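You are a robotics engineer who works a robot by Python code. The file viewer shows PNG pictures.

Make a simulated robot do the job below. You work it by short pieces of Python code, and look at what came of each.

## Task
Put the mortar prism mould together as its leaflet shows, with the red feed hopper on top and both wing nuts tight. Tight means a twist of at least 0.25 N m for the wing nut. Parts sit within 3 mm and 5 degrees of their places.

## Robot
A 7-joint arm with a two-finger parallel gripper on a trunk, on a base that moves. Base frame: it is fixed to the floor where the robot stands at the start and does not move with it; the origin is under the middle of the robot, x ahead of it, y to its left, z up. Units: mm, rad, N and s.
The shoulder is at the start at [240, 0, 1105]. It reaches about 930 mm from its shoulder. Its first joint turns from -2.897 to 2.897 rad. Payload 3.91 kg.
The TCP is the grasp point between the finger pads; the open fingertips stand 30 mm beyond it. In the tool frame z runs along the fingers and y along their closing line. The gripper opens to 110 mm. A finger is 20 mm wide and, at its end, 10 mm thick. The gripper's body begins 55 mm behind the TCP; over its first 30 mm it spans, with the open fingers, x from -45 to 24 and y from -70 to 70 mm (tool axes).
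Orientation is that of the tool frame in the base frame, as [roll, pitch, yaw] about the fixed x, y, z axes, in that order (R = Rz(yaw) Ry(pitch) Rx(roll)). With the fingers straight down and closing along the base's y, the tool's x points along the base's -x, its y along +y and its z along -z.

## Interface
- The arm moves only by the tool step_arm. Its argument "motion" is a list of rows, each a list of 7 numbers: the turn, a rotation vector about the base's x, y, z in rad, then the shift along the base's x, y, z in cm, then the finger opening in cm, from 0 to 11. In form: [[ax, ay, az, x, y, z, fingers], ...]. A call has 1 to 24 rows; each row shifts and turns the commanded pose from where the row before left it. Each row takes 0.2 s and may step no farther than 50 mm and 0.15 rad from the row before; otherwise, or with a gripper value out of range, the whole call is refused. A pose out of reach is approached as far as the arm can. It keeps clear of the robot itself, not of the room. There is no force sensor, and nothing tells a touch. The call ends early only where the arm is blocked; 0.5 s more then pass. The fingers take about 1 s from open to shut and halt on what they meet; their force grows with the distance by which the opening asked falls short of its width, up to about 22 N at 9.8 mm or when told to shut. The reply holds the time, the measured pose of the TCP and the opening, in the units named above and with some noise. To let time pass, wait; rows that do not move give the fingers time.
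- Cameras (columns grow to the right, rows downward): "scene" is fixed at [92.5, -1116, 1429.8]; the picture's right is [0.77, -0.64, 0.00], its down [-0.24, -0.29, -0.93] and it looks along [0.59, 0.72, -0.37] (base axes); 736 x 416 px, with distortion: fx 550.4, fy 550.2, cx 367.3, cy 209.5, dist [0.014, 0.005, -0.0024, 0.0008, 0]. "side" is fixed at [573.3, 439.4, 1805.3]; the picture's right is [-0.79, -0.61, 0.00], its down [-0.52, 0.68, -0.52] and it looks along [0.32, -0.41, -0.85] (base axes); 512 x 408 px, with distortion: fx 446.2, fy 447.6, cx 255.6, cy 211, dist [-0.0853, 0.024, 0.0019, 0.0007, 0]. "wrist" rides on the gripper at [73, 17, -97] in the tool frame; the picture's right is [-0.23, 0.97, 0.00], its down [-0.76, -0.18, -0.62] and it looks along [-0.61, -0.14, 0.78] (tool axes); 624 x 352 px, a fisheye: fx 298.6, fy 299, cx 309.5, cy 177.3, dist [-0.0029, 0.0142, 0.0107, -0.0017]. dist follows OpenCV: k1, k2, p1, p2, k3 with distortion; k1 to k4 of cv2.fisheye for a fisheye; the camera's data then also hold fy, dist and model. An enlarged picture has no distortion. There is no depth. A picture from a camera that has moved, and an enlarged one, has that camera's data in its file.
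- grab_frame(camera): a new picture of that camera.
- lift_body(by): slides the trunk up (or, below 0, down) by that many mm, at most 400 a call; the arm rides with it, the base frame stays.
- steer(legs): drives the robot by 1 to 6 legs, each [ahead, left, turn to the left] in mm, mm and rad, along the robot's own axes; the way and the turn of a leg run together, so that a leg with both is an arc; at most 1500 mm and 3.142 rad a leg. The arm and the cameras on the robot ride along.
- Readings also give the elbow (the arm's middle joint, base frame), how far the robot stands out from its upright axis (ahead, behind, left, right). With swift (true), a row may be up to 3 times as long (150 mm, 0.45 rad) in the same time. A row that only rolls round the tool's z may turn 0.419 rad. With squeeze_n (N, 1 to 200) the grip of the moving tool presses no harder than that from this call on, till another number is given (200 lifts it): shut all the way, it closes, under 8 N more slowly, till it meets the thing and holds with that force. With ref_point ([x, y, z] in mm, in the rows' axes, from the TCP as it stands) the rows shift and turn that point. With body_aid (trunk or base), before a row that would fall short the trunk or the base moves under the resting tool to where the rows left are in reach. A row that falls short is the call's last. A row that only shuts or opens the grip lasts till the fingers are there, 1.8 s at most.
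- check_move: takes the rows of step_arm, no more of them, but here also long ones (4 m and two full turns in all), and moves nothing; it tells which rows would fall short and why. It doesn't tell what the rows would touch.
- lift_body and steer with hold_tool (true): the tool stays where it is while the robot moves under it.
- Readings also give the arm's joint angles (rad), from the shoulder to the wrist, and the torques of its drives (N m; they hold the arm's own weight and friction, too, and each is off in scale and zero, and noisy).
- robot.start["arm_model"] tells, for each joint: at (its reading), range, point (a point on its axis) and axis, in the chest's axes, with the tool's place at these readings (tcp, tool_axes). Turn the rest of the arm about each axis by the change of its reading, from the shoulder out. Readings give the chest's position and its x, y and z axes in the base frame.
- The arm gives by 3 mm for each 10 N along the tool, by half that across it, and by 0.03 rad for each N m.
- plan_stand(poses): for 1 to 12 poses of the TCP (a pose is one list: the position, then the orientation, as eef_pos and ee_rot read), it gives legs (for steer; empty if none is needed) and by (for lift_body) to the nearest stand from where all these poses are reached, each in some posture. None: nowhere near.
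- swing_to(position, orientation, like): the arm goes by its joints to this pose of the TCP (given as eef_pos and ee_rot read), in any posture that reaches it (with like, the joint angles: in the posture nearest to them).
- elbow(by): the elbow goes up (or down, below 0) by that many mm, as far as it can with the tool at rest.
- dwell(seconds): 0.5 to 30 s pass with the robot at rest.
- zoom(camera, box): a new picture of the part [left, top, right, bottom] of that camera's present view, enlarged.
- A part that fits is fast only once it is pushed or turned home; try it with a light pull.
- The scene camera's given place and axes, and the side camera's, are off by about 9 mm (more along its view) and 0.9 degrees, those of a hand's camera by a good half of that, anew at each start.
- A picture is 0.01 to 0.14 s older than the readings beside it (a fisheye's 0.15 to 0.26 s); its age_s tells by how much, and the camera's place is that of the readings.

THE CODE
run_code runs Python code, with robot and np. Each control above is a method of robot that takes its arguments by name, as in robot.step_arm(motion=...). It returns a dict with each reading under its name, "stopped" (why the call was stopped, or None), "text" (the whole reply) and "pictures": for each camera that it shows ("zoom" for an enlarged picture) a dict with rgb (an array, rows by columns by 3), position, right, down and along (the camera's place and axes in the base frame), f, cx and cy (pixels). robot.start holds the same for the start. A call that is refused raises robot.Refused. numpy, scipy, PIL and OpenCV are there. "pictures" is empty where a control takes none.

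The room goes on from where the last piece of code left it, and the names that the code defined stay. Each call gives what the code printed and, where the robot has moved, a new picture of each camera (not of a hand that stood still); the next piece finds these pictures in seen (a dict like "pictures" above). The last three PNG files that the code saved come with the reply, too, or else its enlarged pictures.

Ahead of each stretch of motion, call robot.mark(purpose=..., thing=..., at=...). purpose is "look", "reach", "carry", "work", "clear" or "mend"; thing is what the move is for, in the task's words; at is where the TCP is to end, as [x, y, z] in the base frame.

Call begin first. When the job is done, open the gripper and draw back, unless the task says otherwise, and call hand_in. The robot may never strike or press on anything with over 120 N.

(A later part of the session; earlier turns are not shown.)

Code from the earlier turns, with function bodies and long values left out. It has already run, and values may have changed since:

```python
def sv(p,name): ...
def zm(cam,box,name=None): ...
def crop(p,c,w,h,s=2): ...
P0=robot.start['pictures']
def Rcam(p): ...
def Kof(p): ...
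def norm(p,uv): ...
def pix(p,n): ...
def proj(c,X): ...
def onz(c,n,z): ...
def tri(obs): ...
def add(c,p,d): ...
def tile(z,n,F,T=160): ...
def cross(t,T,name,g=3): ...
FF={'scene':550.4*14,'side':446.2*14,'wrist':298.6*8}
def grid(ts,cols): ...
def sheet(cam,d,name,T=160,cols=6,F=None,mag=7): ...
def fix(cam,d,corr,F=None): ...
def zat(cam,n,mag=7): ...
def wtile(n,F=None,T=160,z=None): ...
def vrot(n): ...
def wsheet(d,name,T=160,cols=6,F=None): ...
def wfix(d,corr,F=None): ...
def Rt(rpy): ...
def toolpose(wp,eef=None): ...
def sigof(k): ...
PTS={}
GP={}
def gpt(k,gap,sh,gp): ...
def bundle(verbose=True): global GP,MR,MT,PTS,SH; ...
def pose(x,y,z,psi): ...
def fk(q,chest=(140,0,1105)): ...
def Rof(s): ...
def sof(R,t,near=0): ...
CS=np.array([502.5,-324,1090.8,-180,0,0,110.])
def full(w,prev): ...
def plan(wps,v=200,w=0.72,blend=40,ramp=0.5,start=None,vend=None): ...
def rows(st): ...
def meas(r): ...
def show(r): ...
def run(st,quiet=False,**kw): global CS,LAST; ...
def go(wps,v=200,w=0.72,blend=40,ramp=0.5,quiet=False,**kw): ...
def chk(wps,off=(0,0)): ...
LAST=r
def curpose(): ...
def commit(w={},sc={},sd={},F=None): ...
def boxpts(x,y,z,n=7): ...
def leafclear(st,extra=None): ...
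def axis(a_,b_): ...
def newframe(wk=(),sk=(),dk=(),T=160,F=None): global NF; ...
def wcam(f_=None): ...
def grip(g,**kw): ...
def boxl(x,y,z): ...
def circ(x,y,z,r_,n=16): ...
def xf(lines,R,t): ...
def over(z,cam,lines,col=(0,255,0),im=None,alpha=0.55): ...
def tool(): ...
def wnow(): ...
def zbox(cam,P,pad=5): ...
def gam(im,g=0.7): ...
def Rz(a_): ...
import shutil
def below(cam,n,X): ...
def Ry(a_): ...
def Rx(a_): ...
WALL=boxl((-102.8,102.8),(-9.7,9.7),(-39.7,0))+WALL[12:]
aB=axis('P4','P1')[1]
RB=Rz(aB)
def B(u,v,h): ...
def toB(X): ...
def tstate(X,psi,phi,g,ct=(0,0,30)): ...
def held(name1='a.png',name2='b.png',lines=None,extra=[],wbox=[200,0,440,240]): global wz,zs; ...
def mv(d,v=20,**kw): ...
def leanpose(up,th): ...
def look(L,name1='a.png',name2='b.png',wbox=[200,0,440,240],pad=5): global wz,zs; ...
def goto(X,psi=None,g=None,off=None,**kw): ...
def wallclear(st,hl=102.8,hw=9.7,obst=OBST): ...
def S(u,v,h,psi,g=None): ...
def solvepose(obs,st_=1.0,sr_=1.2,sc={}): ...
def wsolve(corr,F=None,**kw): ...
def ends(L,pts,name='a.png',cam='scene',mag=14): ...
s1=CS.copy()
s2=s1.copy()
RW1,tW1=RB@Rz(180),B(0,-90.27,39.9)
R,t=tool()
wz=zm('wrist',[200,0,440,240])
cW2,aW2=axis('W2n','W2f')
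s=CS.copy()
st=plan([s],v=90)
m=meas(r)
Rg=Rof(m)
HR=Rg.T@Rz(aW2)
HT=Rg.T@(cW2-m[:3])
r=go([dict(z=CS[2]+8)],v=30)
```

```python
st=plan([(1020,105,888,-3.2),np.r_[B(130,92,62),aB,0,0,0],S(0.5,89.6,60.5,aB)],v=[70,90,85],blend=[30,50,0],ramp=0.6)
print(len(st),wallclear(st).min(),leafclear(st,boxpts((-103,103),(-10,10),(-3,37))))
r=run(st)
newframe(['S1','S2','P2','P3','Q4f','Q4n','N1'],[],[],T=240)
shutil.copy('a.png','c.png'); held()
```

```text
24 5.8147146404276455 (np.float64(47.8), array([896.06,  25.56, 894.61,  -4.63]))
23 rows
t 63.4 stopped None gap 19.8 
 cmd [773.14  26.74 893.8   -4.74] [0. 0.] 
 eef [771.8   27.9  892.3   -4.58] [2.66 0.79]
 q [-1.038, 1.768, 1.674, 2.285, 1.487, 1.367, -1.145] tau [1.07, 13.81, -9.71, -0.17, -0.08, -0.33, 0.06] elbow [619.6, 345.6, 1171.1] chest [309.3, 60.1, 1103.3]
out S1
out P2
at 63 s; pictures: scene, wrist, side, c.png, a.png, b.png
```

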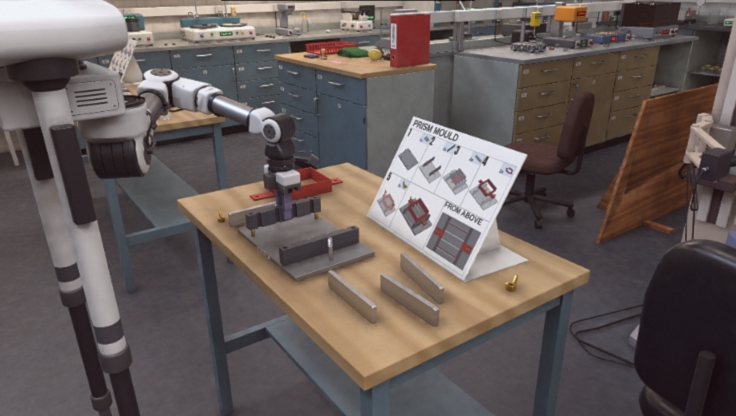

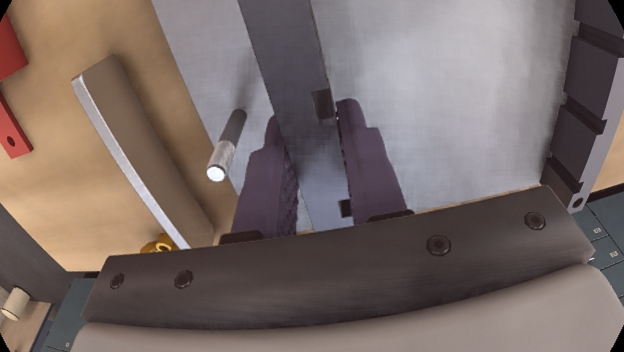

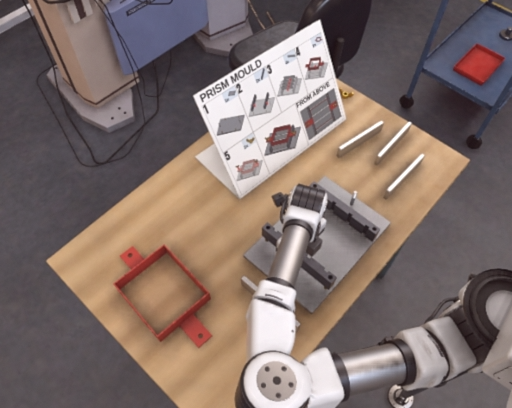

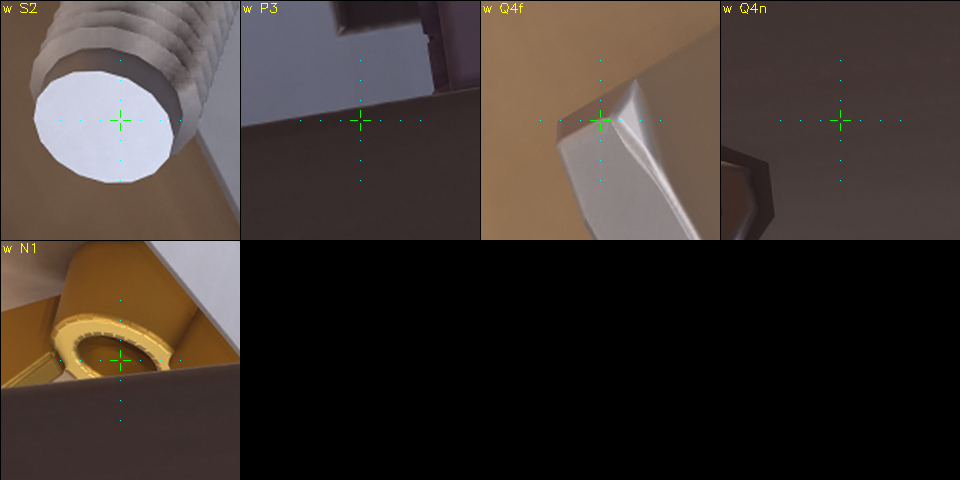

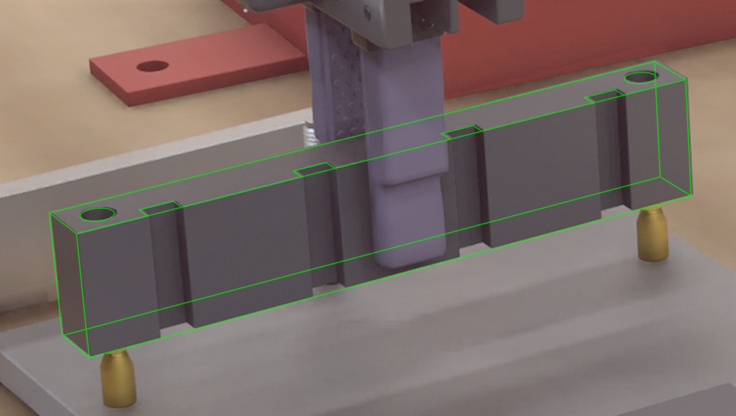

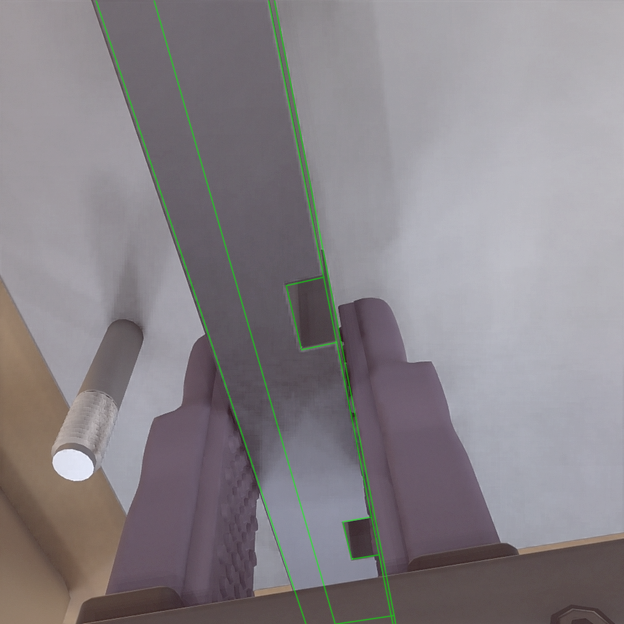

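```python
R,t=wsolve(dict(S2=(-16,7),Q4f=(-13,8)))
print(toB(np.array([t+R@(HT+HR@np.array([x,0,-39.7])) for x in(-91.96,91.96)])))
L=xf(WALL,R@HR,t+R@HT)
ends(L,[PTS['P3']+[0,0,20],PTS['P2']+[0,0,20]],mag=12)
ends(L,[PTS['P3']+[0,0,20],PTS['P2']+[0,0,20]],'b.png','side',10)
```

```text
pose corr [-0.31  0.14 -0.29 -0.12 -0.86 -0.52] cost 0.9
[[-93.51  89.64  21.4 ]
 [ 90.41  89.95  21.75]]
at 63 s; pictures: a.png, b.png
```

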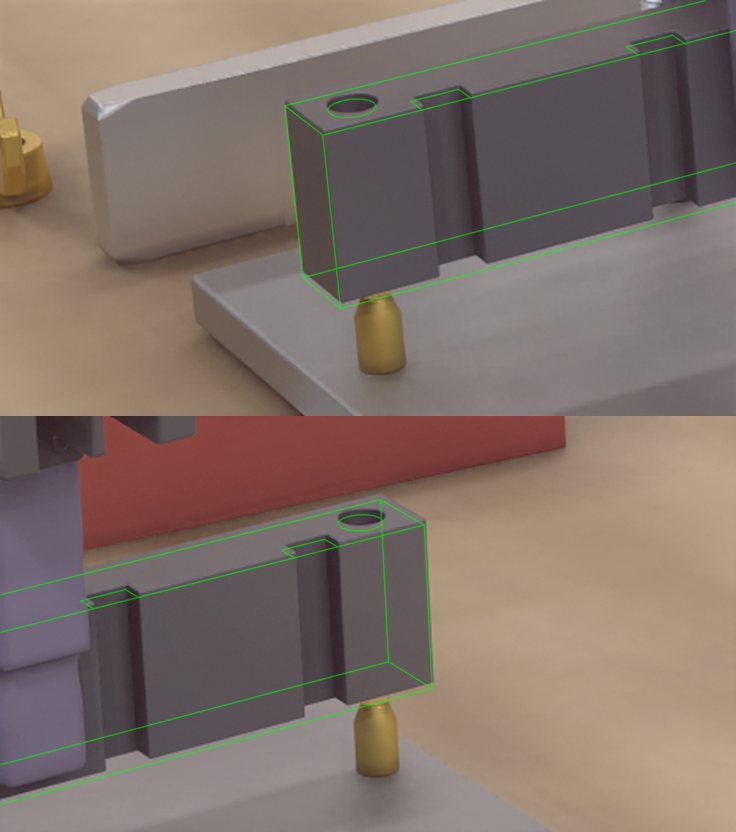

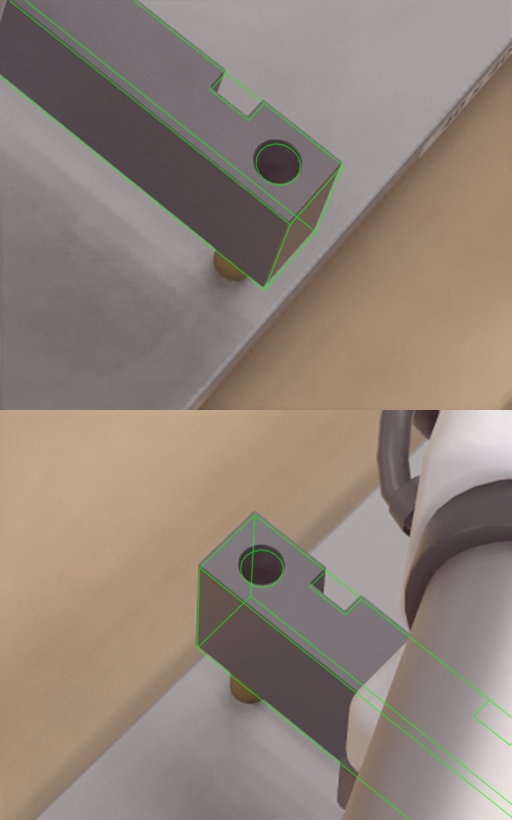

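```python
s1=CS.copy(); s1[:3]+=RB@np.array([1.5,0.4,-3.5]); s1[3]-=0.1; s2=s1.copy(); s2[2]=CS[2]-27
r=go([s1,s2],v=[12,22],blend=1.5,ramp=0.3)
print(toB(r['eef_pos']))
RW2,tW2=RB,B(0,90.27,39.9)
ends(xf(WALL,RW2,tW2),[PTS['P3'],PTS['P2']],mag=12)
```

```text
9 rows
t 65.3 stopped None gap 19.8 
 cmd [774.67  27.02 866.8   -4.84] [0. 0.] 
 eef [773.7   26.4  871.2   -4.58] [0.83 2.94]
 q [-1.026, 1.74, 1.731, 2.274, 1.541, 1.34, -1.148] tau [1.77, 12.42, -6.69, -0.05, 0.29, -0.68, 0.0] elbow [624.0, 344.4, 1155.5] chest [309.5, 60.1, 1101.9]
[ 1.09 89.31 37.9 ]
at 65 s; pictures: scene, wrist, side, a.png
```

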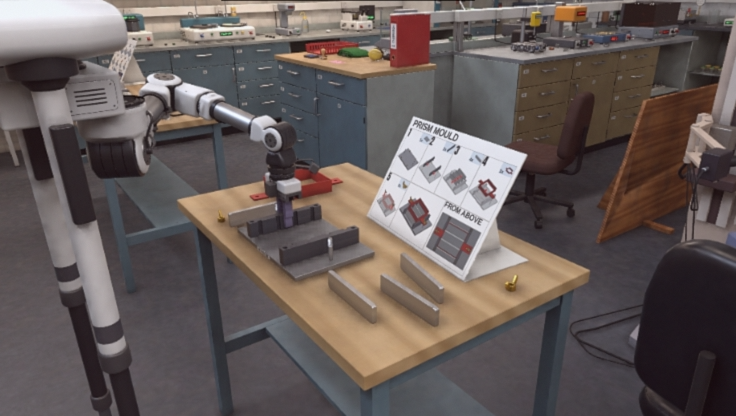

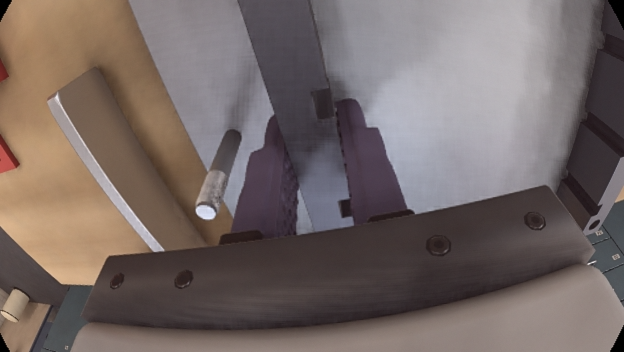

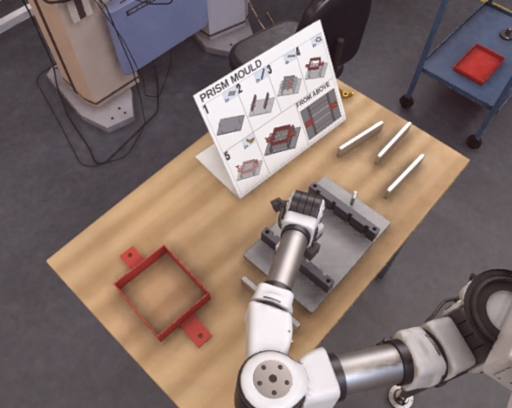

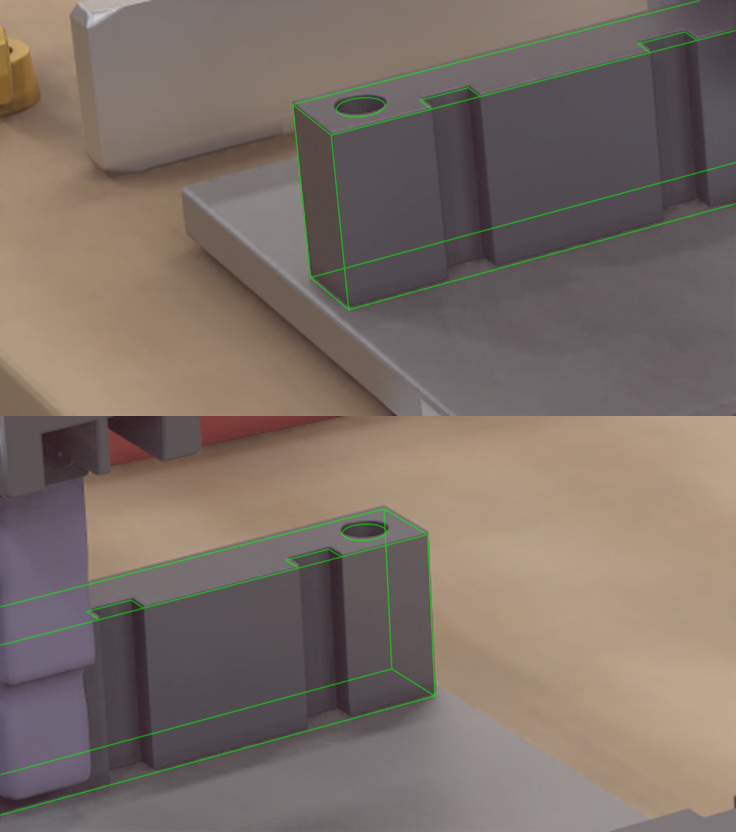

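```python
robot.mark(purpose='clear',thing='second side wall',at=[774,27,930])
r=grip(30,quiet=True)
cQ,aQ=axis('Q4n','Q4f'); print(cQ,aQ,np.linalg.norm(PTS['Q4n']-PTS['Q4f']))
robot.mark(purpose='reach',thing='first plate',at=[float(cQ[0]),float(cQ[1]),856])
st=plan([dict(z=932),(cQ[0]+0.6,cQ[1]-0.6,932,aQ),dict(z=912)],v=[120,160,80],blend=[12,15,0])
r=run(st)
PL=boxl((-85.6,85.6),(-5,5),(-39.8,0))
newframe(['S2','Q4n','Q4f','N1','N1a','N1b','C','B'],[],[],T=240)
shutil.copy('a.png','c.png')
look(xf(PL,Rz(aQ),cQ))
```

```text
[759.84 147.3  858.52] -4.631755257477661 166.40094485956755
10 rows
t 68.4 stopped None gap 29.7 
 cmd [760.44 146.7  912.    -4.63] [0. 0.] 
 eef [758.8  148.8  912.1   -4.58] [0.83 2.94]
 q [-1.389, 1.778, 1.621, 2.292, 1.443, 1.398, -0.803] tau [1.75, 12.35, -6.23, -0.19, 0.02, -0.38, -0.06] elbow [510.0, 402.7, 1175.8] chest [309.6, 60.0, 1101.7]
out Q4f
out B
at 68 s; pictures: scene, wrist, side, c.png, a.png, b.png
```

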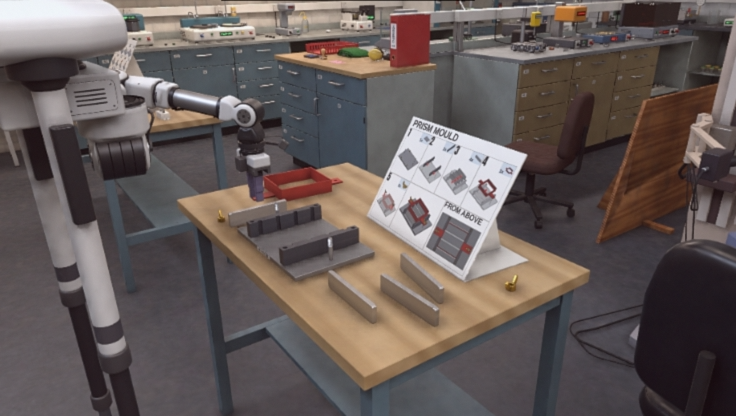

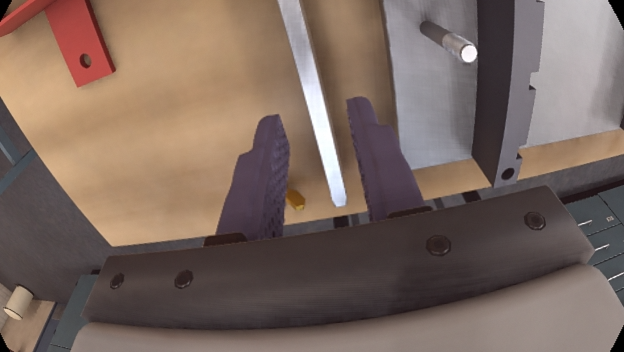

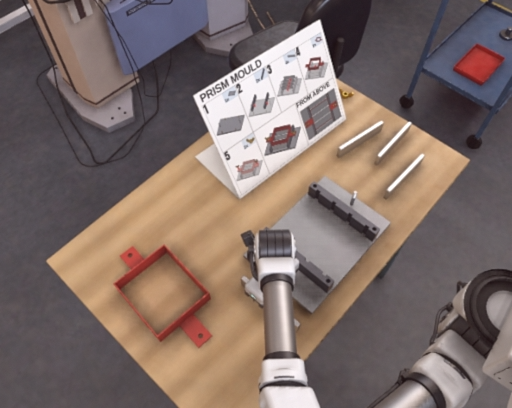

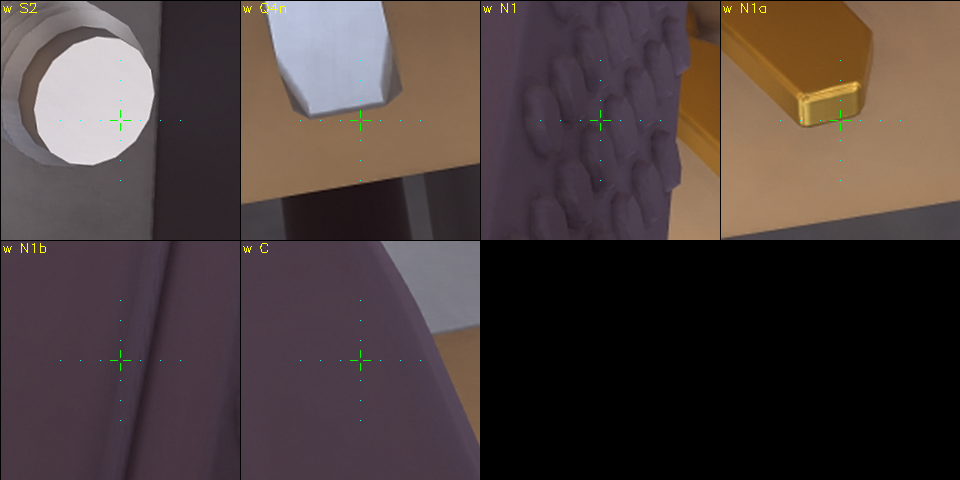

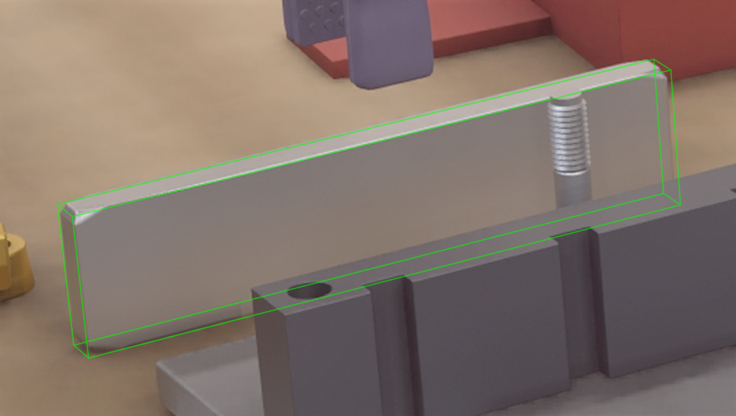

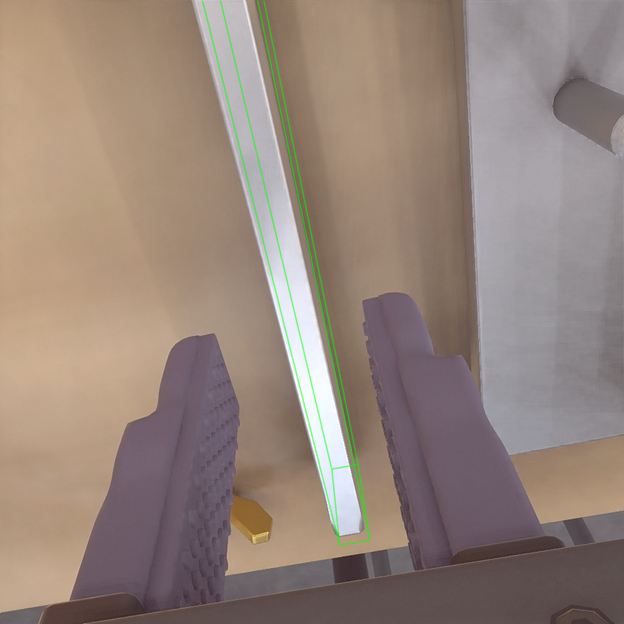

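```python
R,t=wsolve(dict(S2=(-26,-19),Q4n=(-13,-10),N1a=(-11,-13)))
print(t,t-CS[:3])
PL=boxl((-85,85),(-4.9,4.9),(-39.6,0))
s=CS.copy(); s[:3]+=np.r_[cQ[:2],856.0]-t; s[6]=22
st=plan([s],v=100); st[1:,6]=22
r=run(st); r=grip(0)
HR=Rt([np.pi,0,0]).T; HT=np.array([0,0,856-858.9])
robot.mark(purpose='carry',thing='first plate',at=[float(x) for x in B(75,0,37)])
if 8<r['finger_gap']<12:
    r=go([dict(z=900)],v=90)
    held(lines=PL)
```

```text
pose corr [-0.13 -0.22 -0.53 -0.92 -0.97  1.06] cost 2.7
[757.88 147.83 913.16] [-2.56  1.12  1.16]
6 rows
t 70.0 stopped None gap 22.2 
 cmd [762.4  146.18 854.84  -4.63] [0. 0.] 
 eef [761.3  146.5  854.9   -4.58] [0.83 2.94]
 q [-1.356, 1.696, 1.766, 2.278, 1.597, 1.342, -0.829] tau [1.42, 12.57, -6.33, 1.1, -0.01, -0.26, -0.04] elbow [520.8, 401.2, 1142.7] chest [310.7, 59.0, 1105.0]
1 rows
t 71.0 stopped None gap 10.0 
 cmd [762.4  146.18 854.84  -4.63] [0. 0.] 
 eef [761.4  146.7  854.9   -4.47] [0.82 2.94]
 q [-1.354, 1.696, 1.766, 2.278, 1.599, 1.344, -0.833] tau [1.71, 12.73, -6.3, 1.56, -0.17, -0.42, 0.01] elbow [517.4, 403.2, 1146.3] chest [310.7, 59.1, 1105.0]
6 rows
t 72.5 stopped None gap 10.0 
 cmd [762.4  146.18 900.    -4.63] [0. 0.] 
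 eef [760.8  146.2  900.5   -4.76] [-0.26  4.04]
 q [-1.377, 1.756, 1.653, 2.286, 1.482, 1.391, -0.81] tau [1.18, 13.42, -7.84, -0.19, -0.13, -0.26, 0.04] elbow [510.5, 403.8, 1170.4] chest [310.9, 59.1, 1105.0]
at 73 s; pictures: scene, wrist, side, a.png, b.png
```

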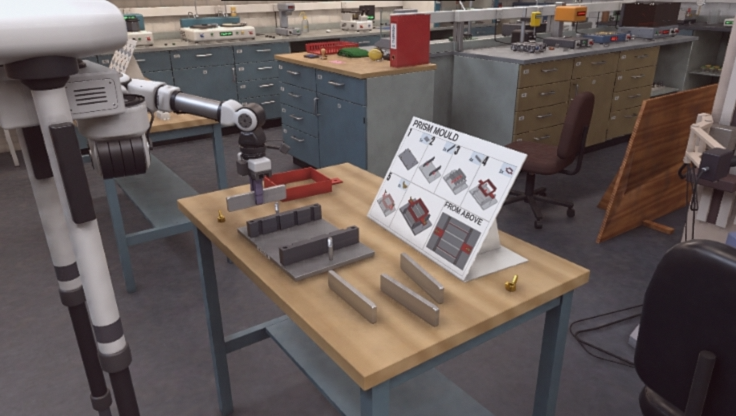

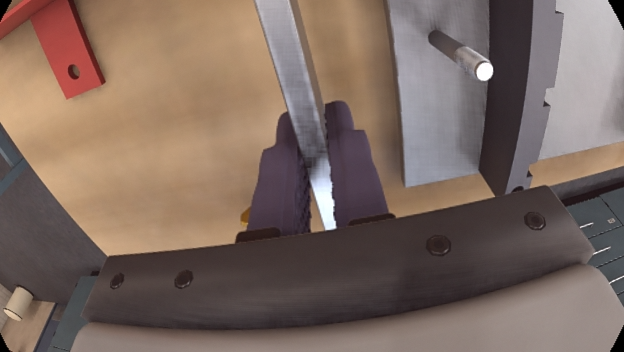

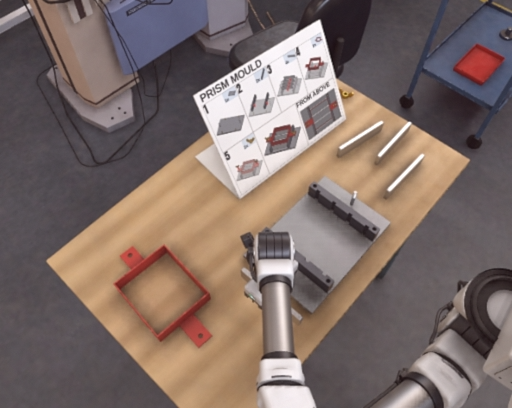

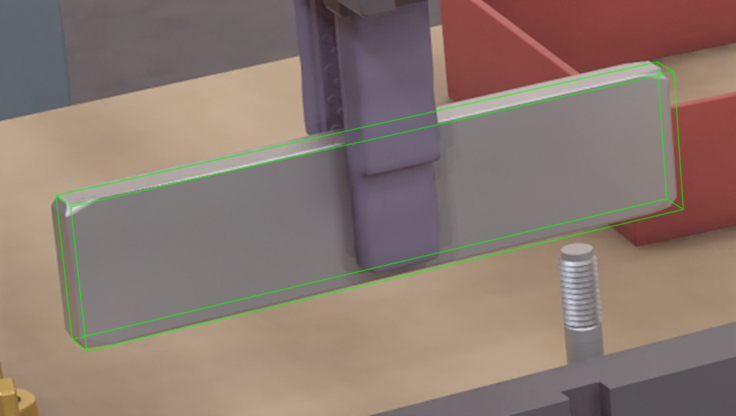

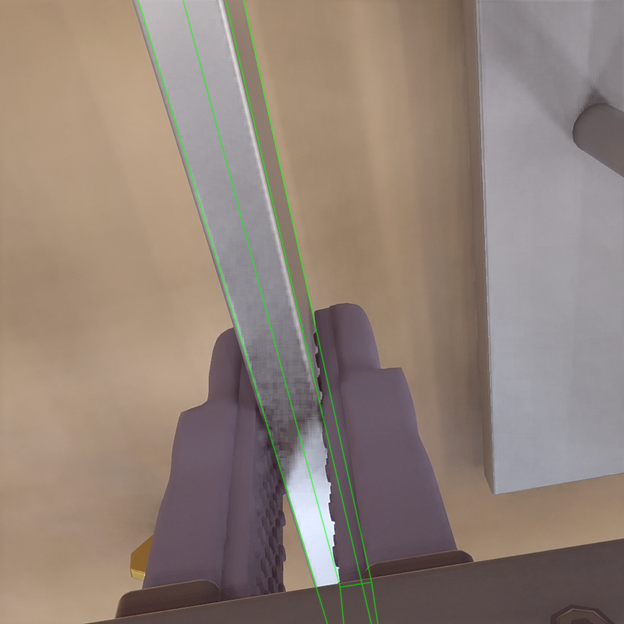

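```python
def plclear(st):
    # clearance of the held plate from the studs and the wall tops
    P=boxpts((-85,85),(-5,5),(-39.6,-39.6),35)[::5]; out=[]
    for s in st:
        q=toB((P@HR.T+HT)@Rof(s).T+s[:3]); d=[]
        for v in(-135,135): d.append(np.maximum(np.hypot(q[:,0],q[:,1]-v)-5,q[:,2]-55.5).min())
        for v in(-90.3,90.3): d.append(np.maximum(np.maximum(abs(q[:,0])-103,abs(q[:,1]-v)-9.7),q[:,2]-40).min())
        out.append(min(d))
    return np.array(out)
st=plan([(768,140,934,-10),S(72,12,100,aB-88),S(75.8,-0.7,81.5,aB-90)],v=[90,110,50],w=0.48,blend=[15,12,0],ramp=0.5)
print(len(st),plclear(st))
r=run(st)
# groove corners as references
for nm,v,sg in(('R',-90.27,1),('L',90.27,-1)):
    for i,gx in enumerate((-75,-25,25,75)):
        PTS[f'g{nm}{i}a']=B(gx-5.5,v+sg*9.7,39.9); PTS[f'g{nm}{i}b']=B(gx+5.5,v+sg*9.7,39.9)
MOULD=xf(WALL,RW1,tW1)+xf(WALL,RW2,tW2)
def pe(name='a.png'):
    R,t=tool(); L=xf(PL,R@HR,t+R@HT); u=toB(t)[0]
    ends(L+MOULD,[B(u,-82,45),B(u,82,45)],name,mag=14)
pe()
R,t=tool(); ends(xf(PL,R@HR,t+R@HT)+MOULD,[B(75,-82,45),B(75,82,45)],'b.png','side',12)
wz=zm('wrist',[60,0,560,300]); sv(over(wz,wnow(),xf(PL,R@HR,t+R@HT)+MOULD,im=gam(wz['rgb'])),'c.png')
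print(toB(np.array([t+R@(HT+HR@np.array([x,0,-39.6])) for x in(-85,85)])))
```

```text
23 [62.78 62.04 59.86 54.32 42.51 30.53 19.79 10.53  8.28  8.23  8.19  8.15  8.1   8.06  8.01  9.61 23.43 23.38 23.32 18.47 10.97  6.34  4.8 ]
22 rows
t 77.3 stopped None gap 10.0 
 cmd [840.72 -69.47 914.8  -94.74] [0. 0.] 
 eef [839.4  -68.5  916.1  -94.82] [-1.94  0.76]
 q [-0.71, 1.698, 1.6, 2.0, 1.468, 1.491, 0.372] tau [1.17, 15.23, -8.97, 0.31, 0.01, -0.43, -0.04] elbow [701.6, 265.6, 1147.6] chest [310.3, 59.8, 1102.8]
[[ 74.51  85.09  45.93]
 [ 74.26 -84.91  46.27]]
at 77 s; pictures: scene, wrist, side, a.png, b.png, c.png
```

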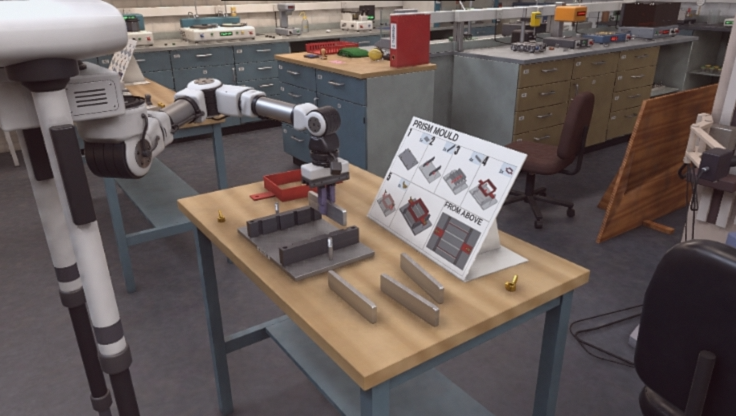

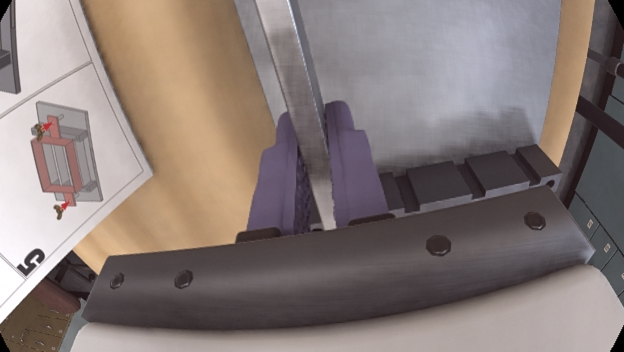

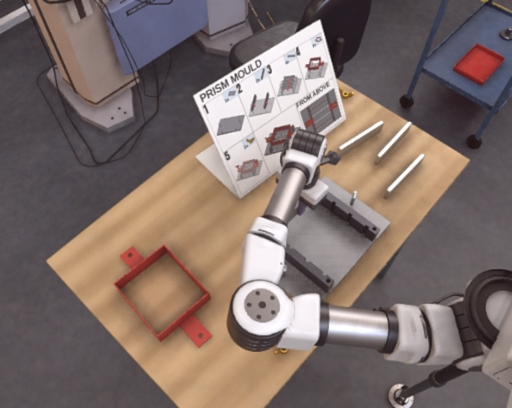

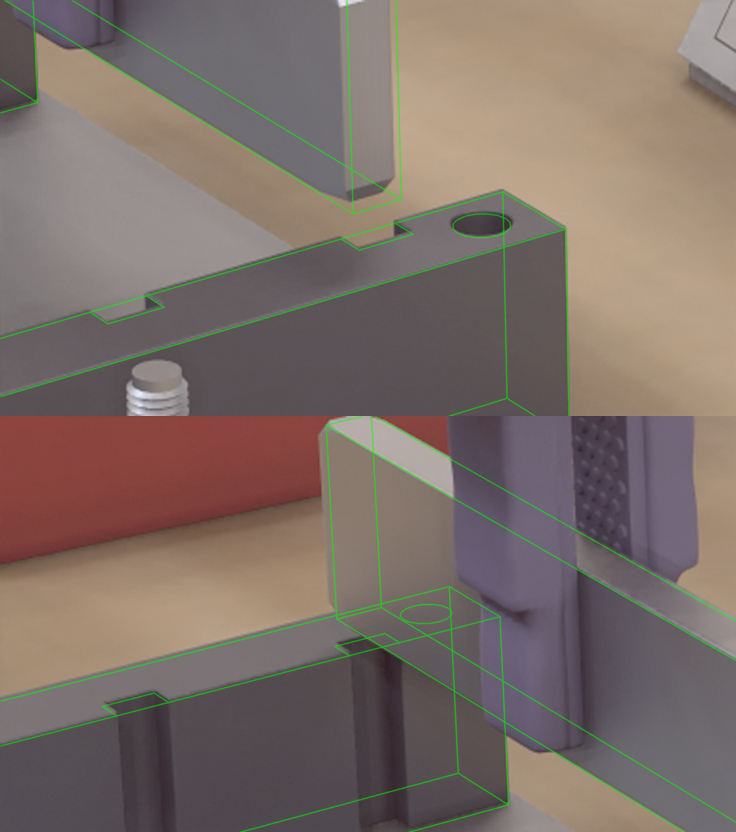

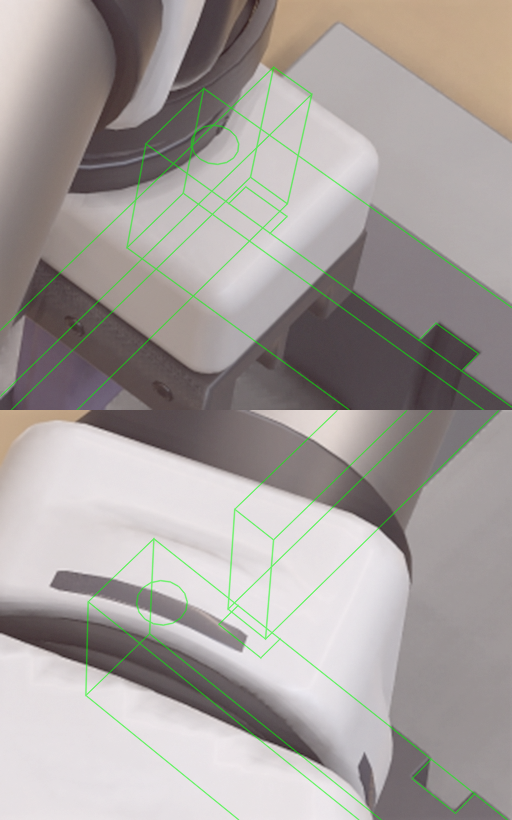

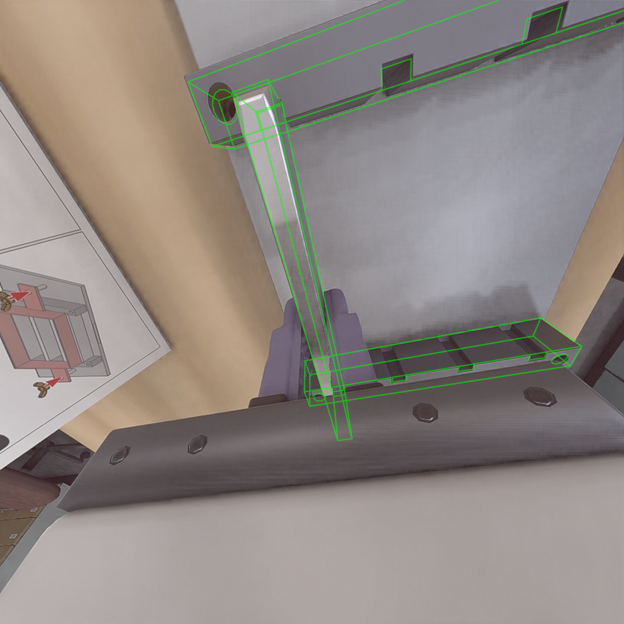

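```python
def plate_lines(hl=84.9,c_=2.0,hw=4.9,H=39.6):
    top=[(-hl+c_,-hw+1.2,0),(-hl+c_,hw-1.2,0),(-hl+9,hw,0),(hl-9,hw,0),(hl-c_,hw-1.2,0),(hl-c_,-hw+1.2,0),(hl-9,-hw,0),(-hl+9,-hw,0)]
    top=np.array(top,float); L=[(top[i],top[(i+1)%8]) for i in range(8)]
    bot=top+[0,0,-H]; L+=[(bot[i],bot[(i+1)%8]) for i in range(8)]
    for x in(-hl,hl):
        P=np.array([(x,-hw,-c_-.5),(x,hw,-c_-.5),(x,hw,-H+c_+.5),(x,-hw,-H+c_+.5)]); L+=[(P[i],P[(i+1)%4]) for i in range(4)]
    return L
PL=plate_lines()
R,t=tool(); L=xf(PL,R@HR,t+R@HT)+MOULD
wz=zm('wrist',[190,0,430,30]); print(wz['f'],wz['cx'],wz['cy']); sv(over(wz,wnow(),L,im=gam(wz['rgb'])),'a.png')
wz2=zm('wrist',[380,110,600,250]); sv(over(wz2,wnow(),L,im=gam(wz2['rgb'])),'b.png')
pe('c.png')
```

```text
642.1 310.3 714.5
at 77 s; pictures: a.png, b.png, c.png
```

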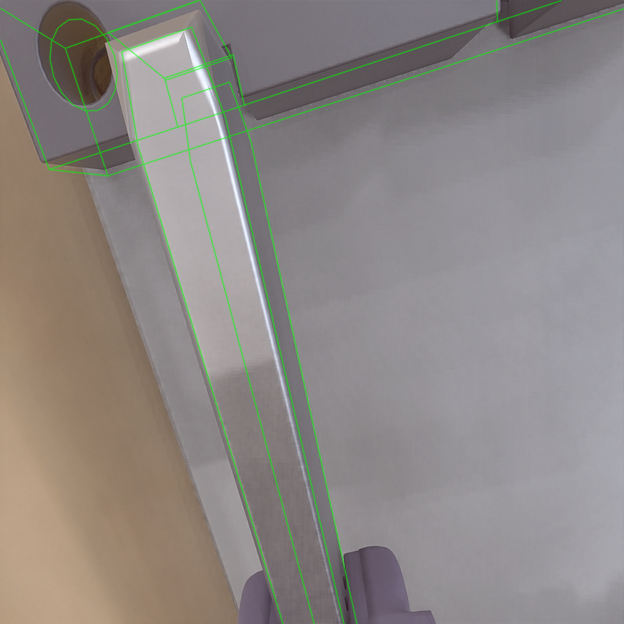

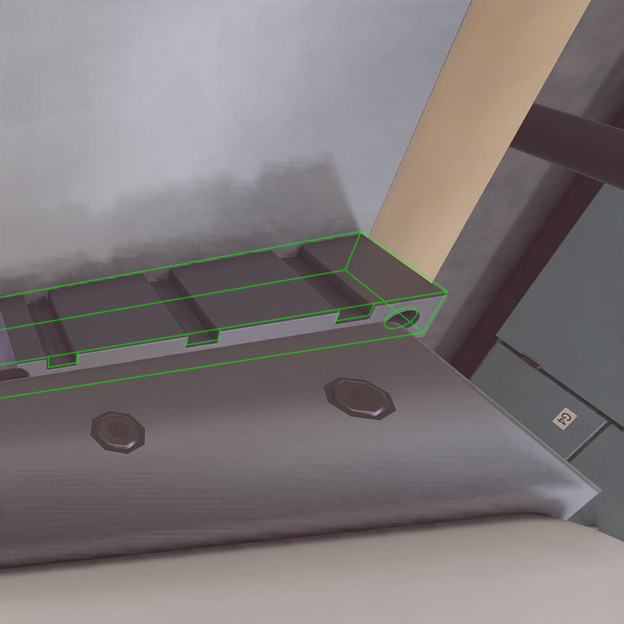

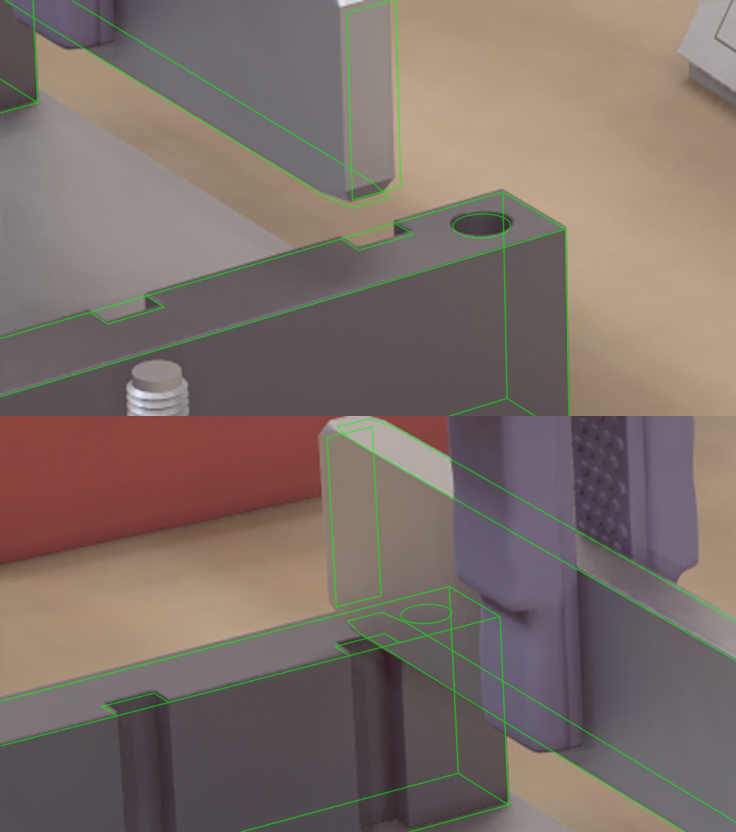

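```python
def insert(du,dv,h0,dpsi=0,press=3.5):
    s1=CS.copy(); s1[:3]+=RB@np.array([du,dv,-(h0-41.5)]); s1[3]+=dpsi
    s2=s1.copy(); s2[2]-=8; s3=s1.copy(); s3[2]=CS[2]-h0-press
    r=go([s1,s2,s3],v=[14,18,45],blend=1.5,ramp=0.3); print(toB(r['eef_pos'])); return r
r=insert(0.6,-2.0,46)
def seated(u): ends(xf(PL,RB@Rz(90),B(u,0,39.7))+MOULD,[B(u,-82,30),B(u,82,30)],'a.png',mag=12)
seated(75)
```

```text
10 rows
t 79.5 stopped None gap 10.0 
 cmd [841.15 -71.51 865.3  -94.74] [0. 0.] 
 eef [839.6  -70.4  870.8  -95.05] [ 0.77 -2.67]
 q [-0.693, 1.644, 1.689, 1.993, 1.553, 1.433, 0.363] tau [2.12, 12.36, -4.85, 0.56, 0.07, -0.69, -0.04] elbow [708.0, 262.7, 1122.9] chest [309.2, 60.1, 1102.9]
[74.76 -1.72 37.5 ]
at 80 s; pictures: scene, wrist, side, a.png
```

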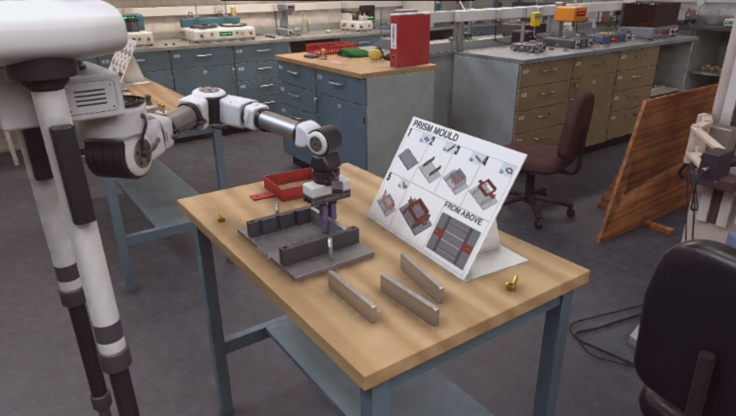

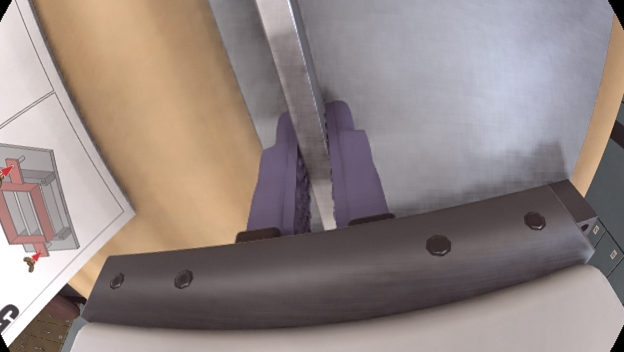

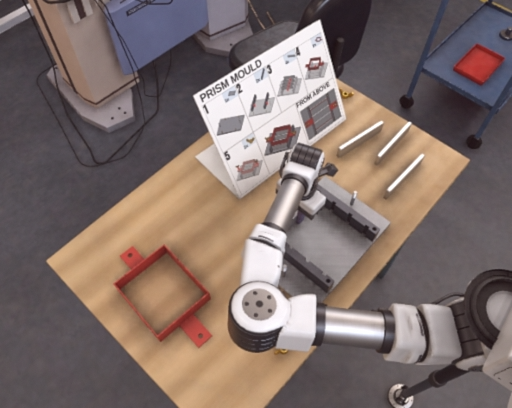

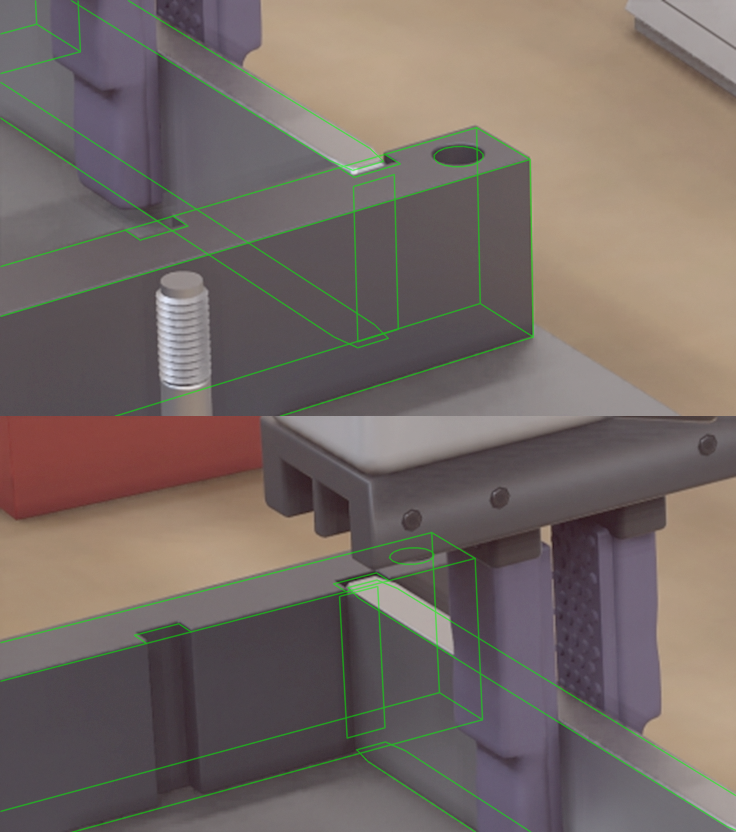

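```python
_zat=zat
def zat(cam,n,mag=7):
    if cam=='wrist':
        u=pix(P0['wrist'],n)
        if u[1]<25:
            w=max(40,(25-u[1])*1.05+25)
            return zm('wrist',[int(max(0,u[0]-w)),0,int(min(624,u[0]+w)),24])
    return _zat(cam,n,mag)
def newframe(wk=(),sk=(),dk=(),T=160,F=None,name='a.png'):
    global NF
    R,t=tool()
    NF=dict(R=R,t=t,gap=LAST['finger_gap'],wrist={},scene={},side={},sr=1.2,st=0.9)
    X=lambda k: PTS[k] if k in PTS else (t+R@TP[k] if k in TP else t+R@gpt(k,NF['gap'],SH,GP))
    for k in wk: NF['wrist'][k]=proj((R@MR,t+R@MT),X(k))
    for k in sk: NF['scene'][k]=proj('scene',X(k))
    for k in dk: NF['side'][k]=proj('side',X(k))
    ts=[]
    for k,n in list(NF['wrist'].items()):
        u=pix(P0['wrist'],n)
        if not(2<u[0]<622 and -130<u[1]<350): print('out',k); del NF['wrist'][k]; continue
        ts.append(cross(gam(wtile(n,F,T)),T,'w '+k))
    ts+=[cross(gam(tile(zat('scene',n),n,FF['scene'],T)),T,'sc '+k) for k,n in NF['scene'].items()]
    ts+=[cross(gam(tile(zat('side',n),n,FF['side'],T)),T,'sd '+k) for k,n in NF['side'].items()]
    sv(grid(ts,960//T),name)
TP={}
def toplate(nm):
    global cQ,aQ
    robot.mark(purpose='clear',thing='plate',at=[float(CS[0]),float(CS[1]),915])
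    grip(24,quiet=True)
    cQ,aQ=axis(nm+'l',nm+'r'); print(cQ,aQ)
    robot.mark(purpose='reach',thing='next plate',at=[float(cQ[0]),float(cQ[1]),856])
    zt=914 if abs(CS[0]-754)>45 else 930
    st=plan([dict(z=zt+2),(cQ[0]+1,cQ[1]-0.5,zt,aQ),dict(z=902)],v=[130,220,80],blend=[12,10,0]); print(leafclear(st))
    r=run(st); newframe([nm+'l',nm+'r'],T=320); return r
r=toplate('Q3')
```

```text
[ 846.69 -396.52  858.53] -105.42443795359193
(np.float64(73.1), array([ 847.69, -397.02,  902.  , -105.42]))
13 rows
t 83.5 stopped None gap 23.5 
 cmd [ 847.69 -397.02  902.   -105.42] [0. 0.] 
 eef [ 846.5 -396.6  903.9 -105.6] [6.05 3.08]
 q [0.211, 1.648, 1.665, 1.204, 1.463, 1.517, 0.435] tau [0.97, 20.53, -6.66, 0.36, 0.0, -0.39, -0.05] elbow [753.9, -49.1, 1127.2] chest [309.6, 60.1, 1102.5]
at 84 s; pictures: scene, wrist, side, a.png
```

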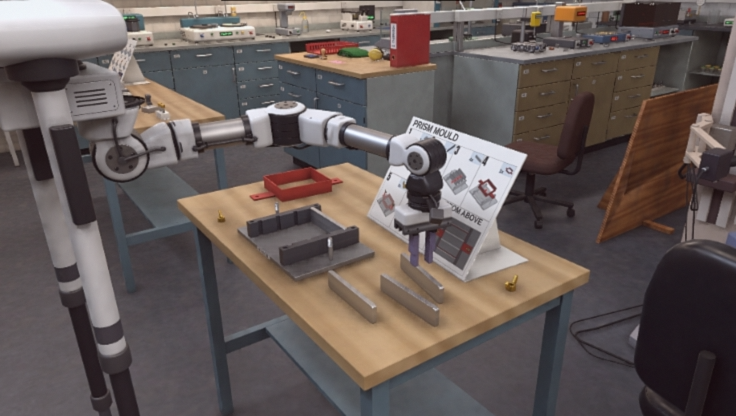

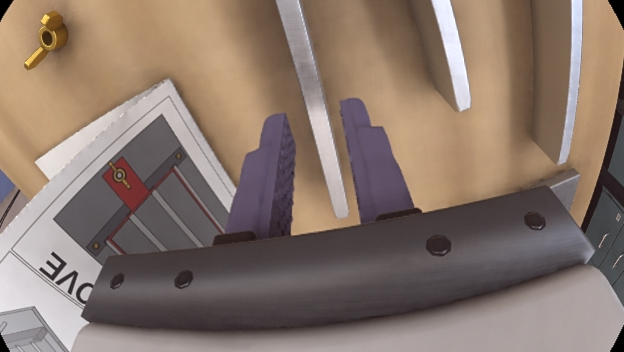

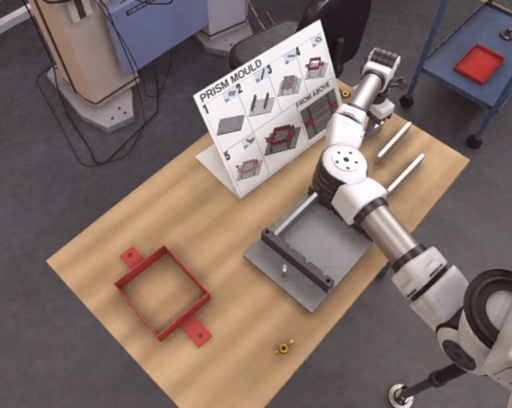

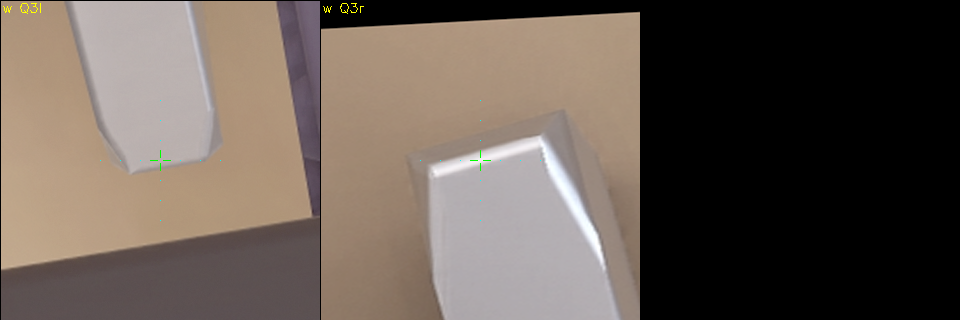

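```python
R,t=wsolve(dict(Q3l=(8,5),Q3r=(6,-5)))
Rk,tk=R,t
newframe(['Q3l','Q3r','Q2l','Q1l','N2','N2a','N2b','LBR'],T=240,name='c.png'); NF3=NF
def pickplate(t,u):
    global HR,HT
    s=CS.copy(); s[:3]+=np.r_[cQ[:2],856.0]-t; s[3]+=aQ-meas(LAST)[3]; s[6]=20
    st=plan([s],v=100); st[1:,6]=20
    r=run(st,quiet=True); r=grip(0)
    HR=Rt([np.pi,0,0]).T; HT=np.array([0,0,856-858.9])
    robot.mark(purpose='carry',thing='plate',at=[float(x) for x in B(u,0,37)])
    if not 8<r['finger_gap']<12: return r
    zt=100 if abs(u)<40 else 88
    st=plan([dict(z=833.3+zt-4),S(u+0.8,-30,zt,aB-90),S(u+0.8,-0.9,81,aB-90)],v=[100,125,70],w=0.48,blend=[30,20,0],ramp=0.5)
    c_=plclear(st); print(len(st),c_.min()); assert c_.min()>3.5
    r=run(st); return r
def checkplate():
    R,t=tool(); u=toB(t)[0]; i=int(round((u+75)/50))
    TP['pn']=np.array([83.0,0,HT[2]])
    j=max(i-1,0); ks=[f'gR{j}a',f'gR{j}b'] if i>0 else ['gR1a','gR1b']
    PTS['wR']=B(-91.96,-90.27,39.9);PTS['wRf']=B(91.96,-90.27,39.9);PTS['wL']=B(-91.96,90.27,39.9);PTS['wLf']=B(91.96,90.27,39.9)
    newframe(['pn','wR','wRf','wL','wLf','S1'],T=320,name='b.png'); pe('a.png')
    print(toB(np.array([t+R@(HT+HR@np.array([x,0,-39.6])) for x in(-85,85)])))
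r=pickplate(t,25)
checkplate()
```

```text
pose corr [-0.06 -0.02 -0.26  0.54 -0.06 -0.74] cost 0.5
1 rows
t 85.7 stopped None gap 10.2 
 cmd [ 847.35 -396.87  854.84 -105.25] [0. 0.] 
 eef [ 844.7  -396.6   856.2  -105.19] [-1.64 -2.24]
 q [0.209, 1.587, 1.709, 1.211, 1.508, 1.447, 0.421] tau [1.22, 20.13, -6.55, 0.94, -0.05, -0.37, -0.07] elbow [756.9, -51.7, 1104.2] chest [309.6, 60.0, 1102.5]
22 4.2999999999999545
21 rows
t 90.3 stopped None gap 10.2 
 cmd [790.88 -65.54 914.3  -94.74] [0. 0.] 
 eef [788.7  -65.5  915.9  -94.88] [-4.21 -2.24]
 q [-0.768, 1.7, 1.592, 2.166, 1.473, 1.477, 0.264] tau [1.71, 14.71, -8.72, -0.18, -0.09, -0.24, -0.04] elbow [688.7, 282.5, 1152.3] chest [309.9, 58.6, 1104.2]
out S1
[[ 23.93  83.81  45.56]
 [ 23.51 -86.19  46.24]]
at 90 s; pictures: scene, wrist, side, c.png, b.png, a.png
```

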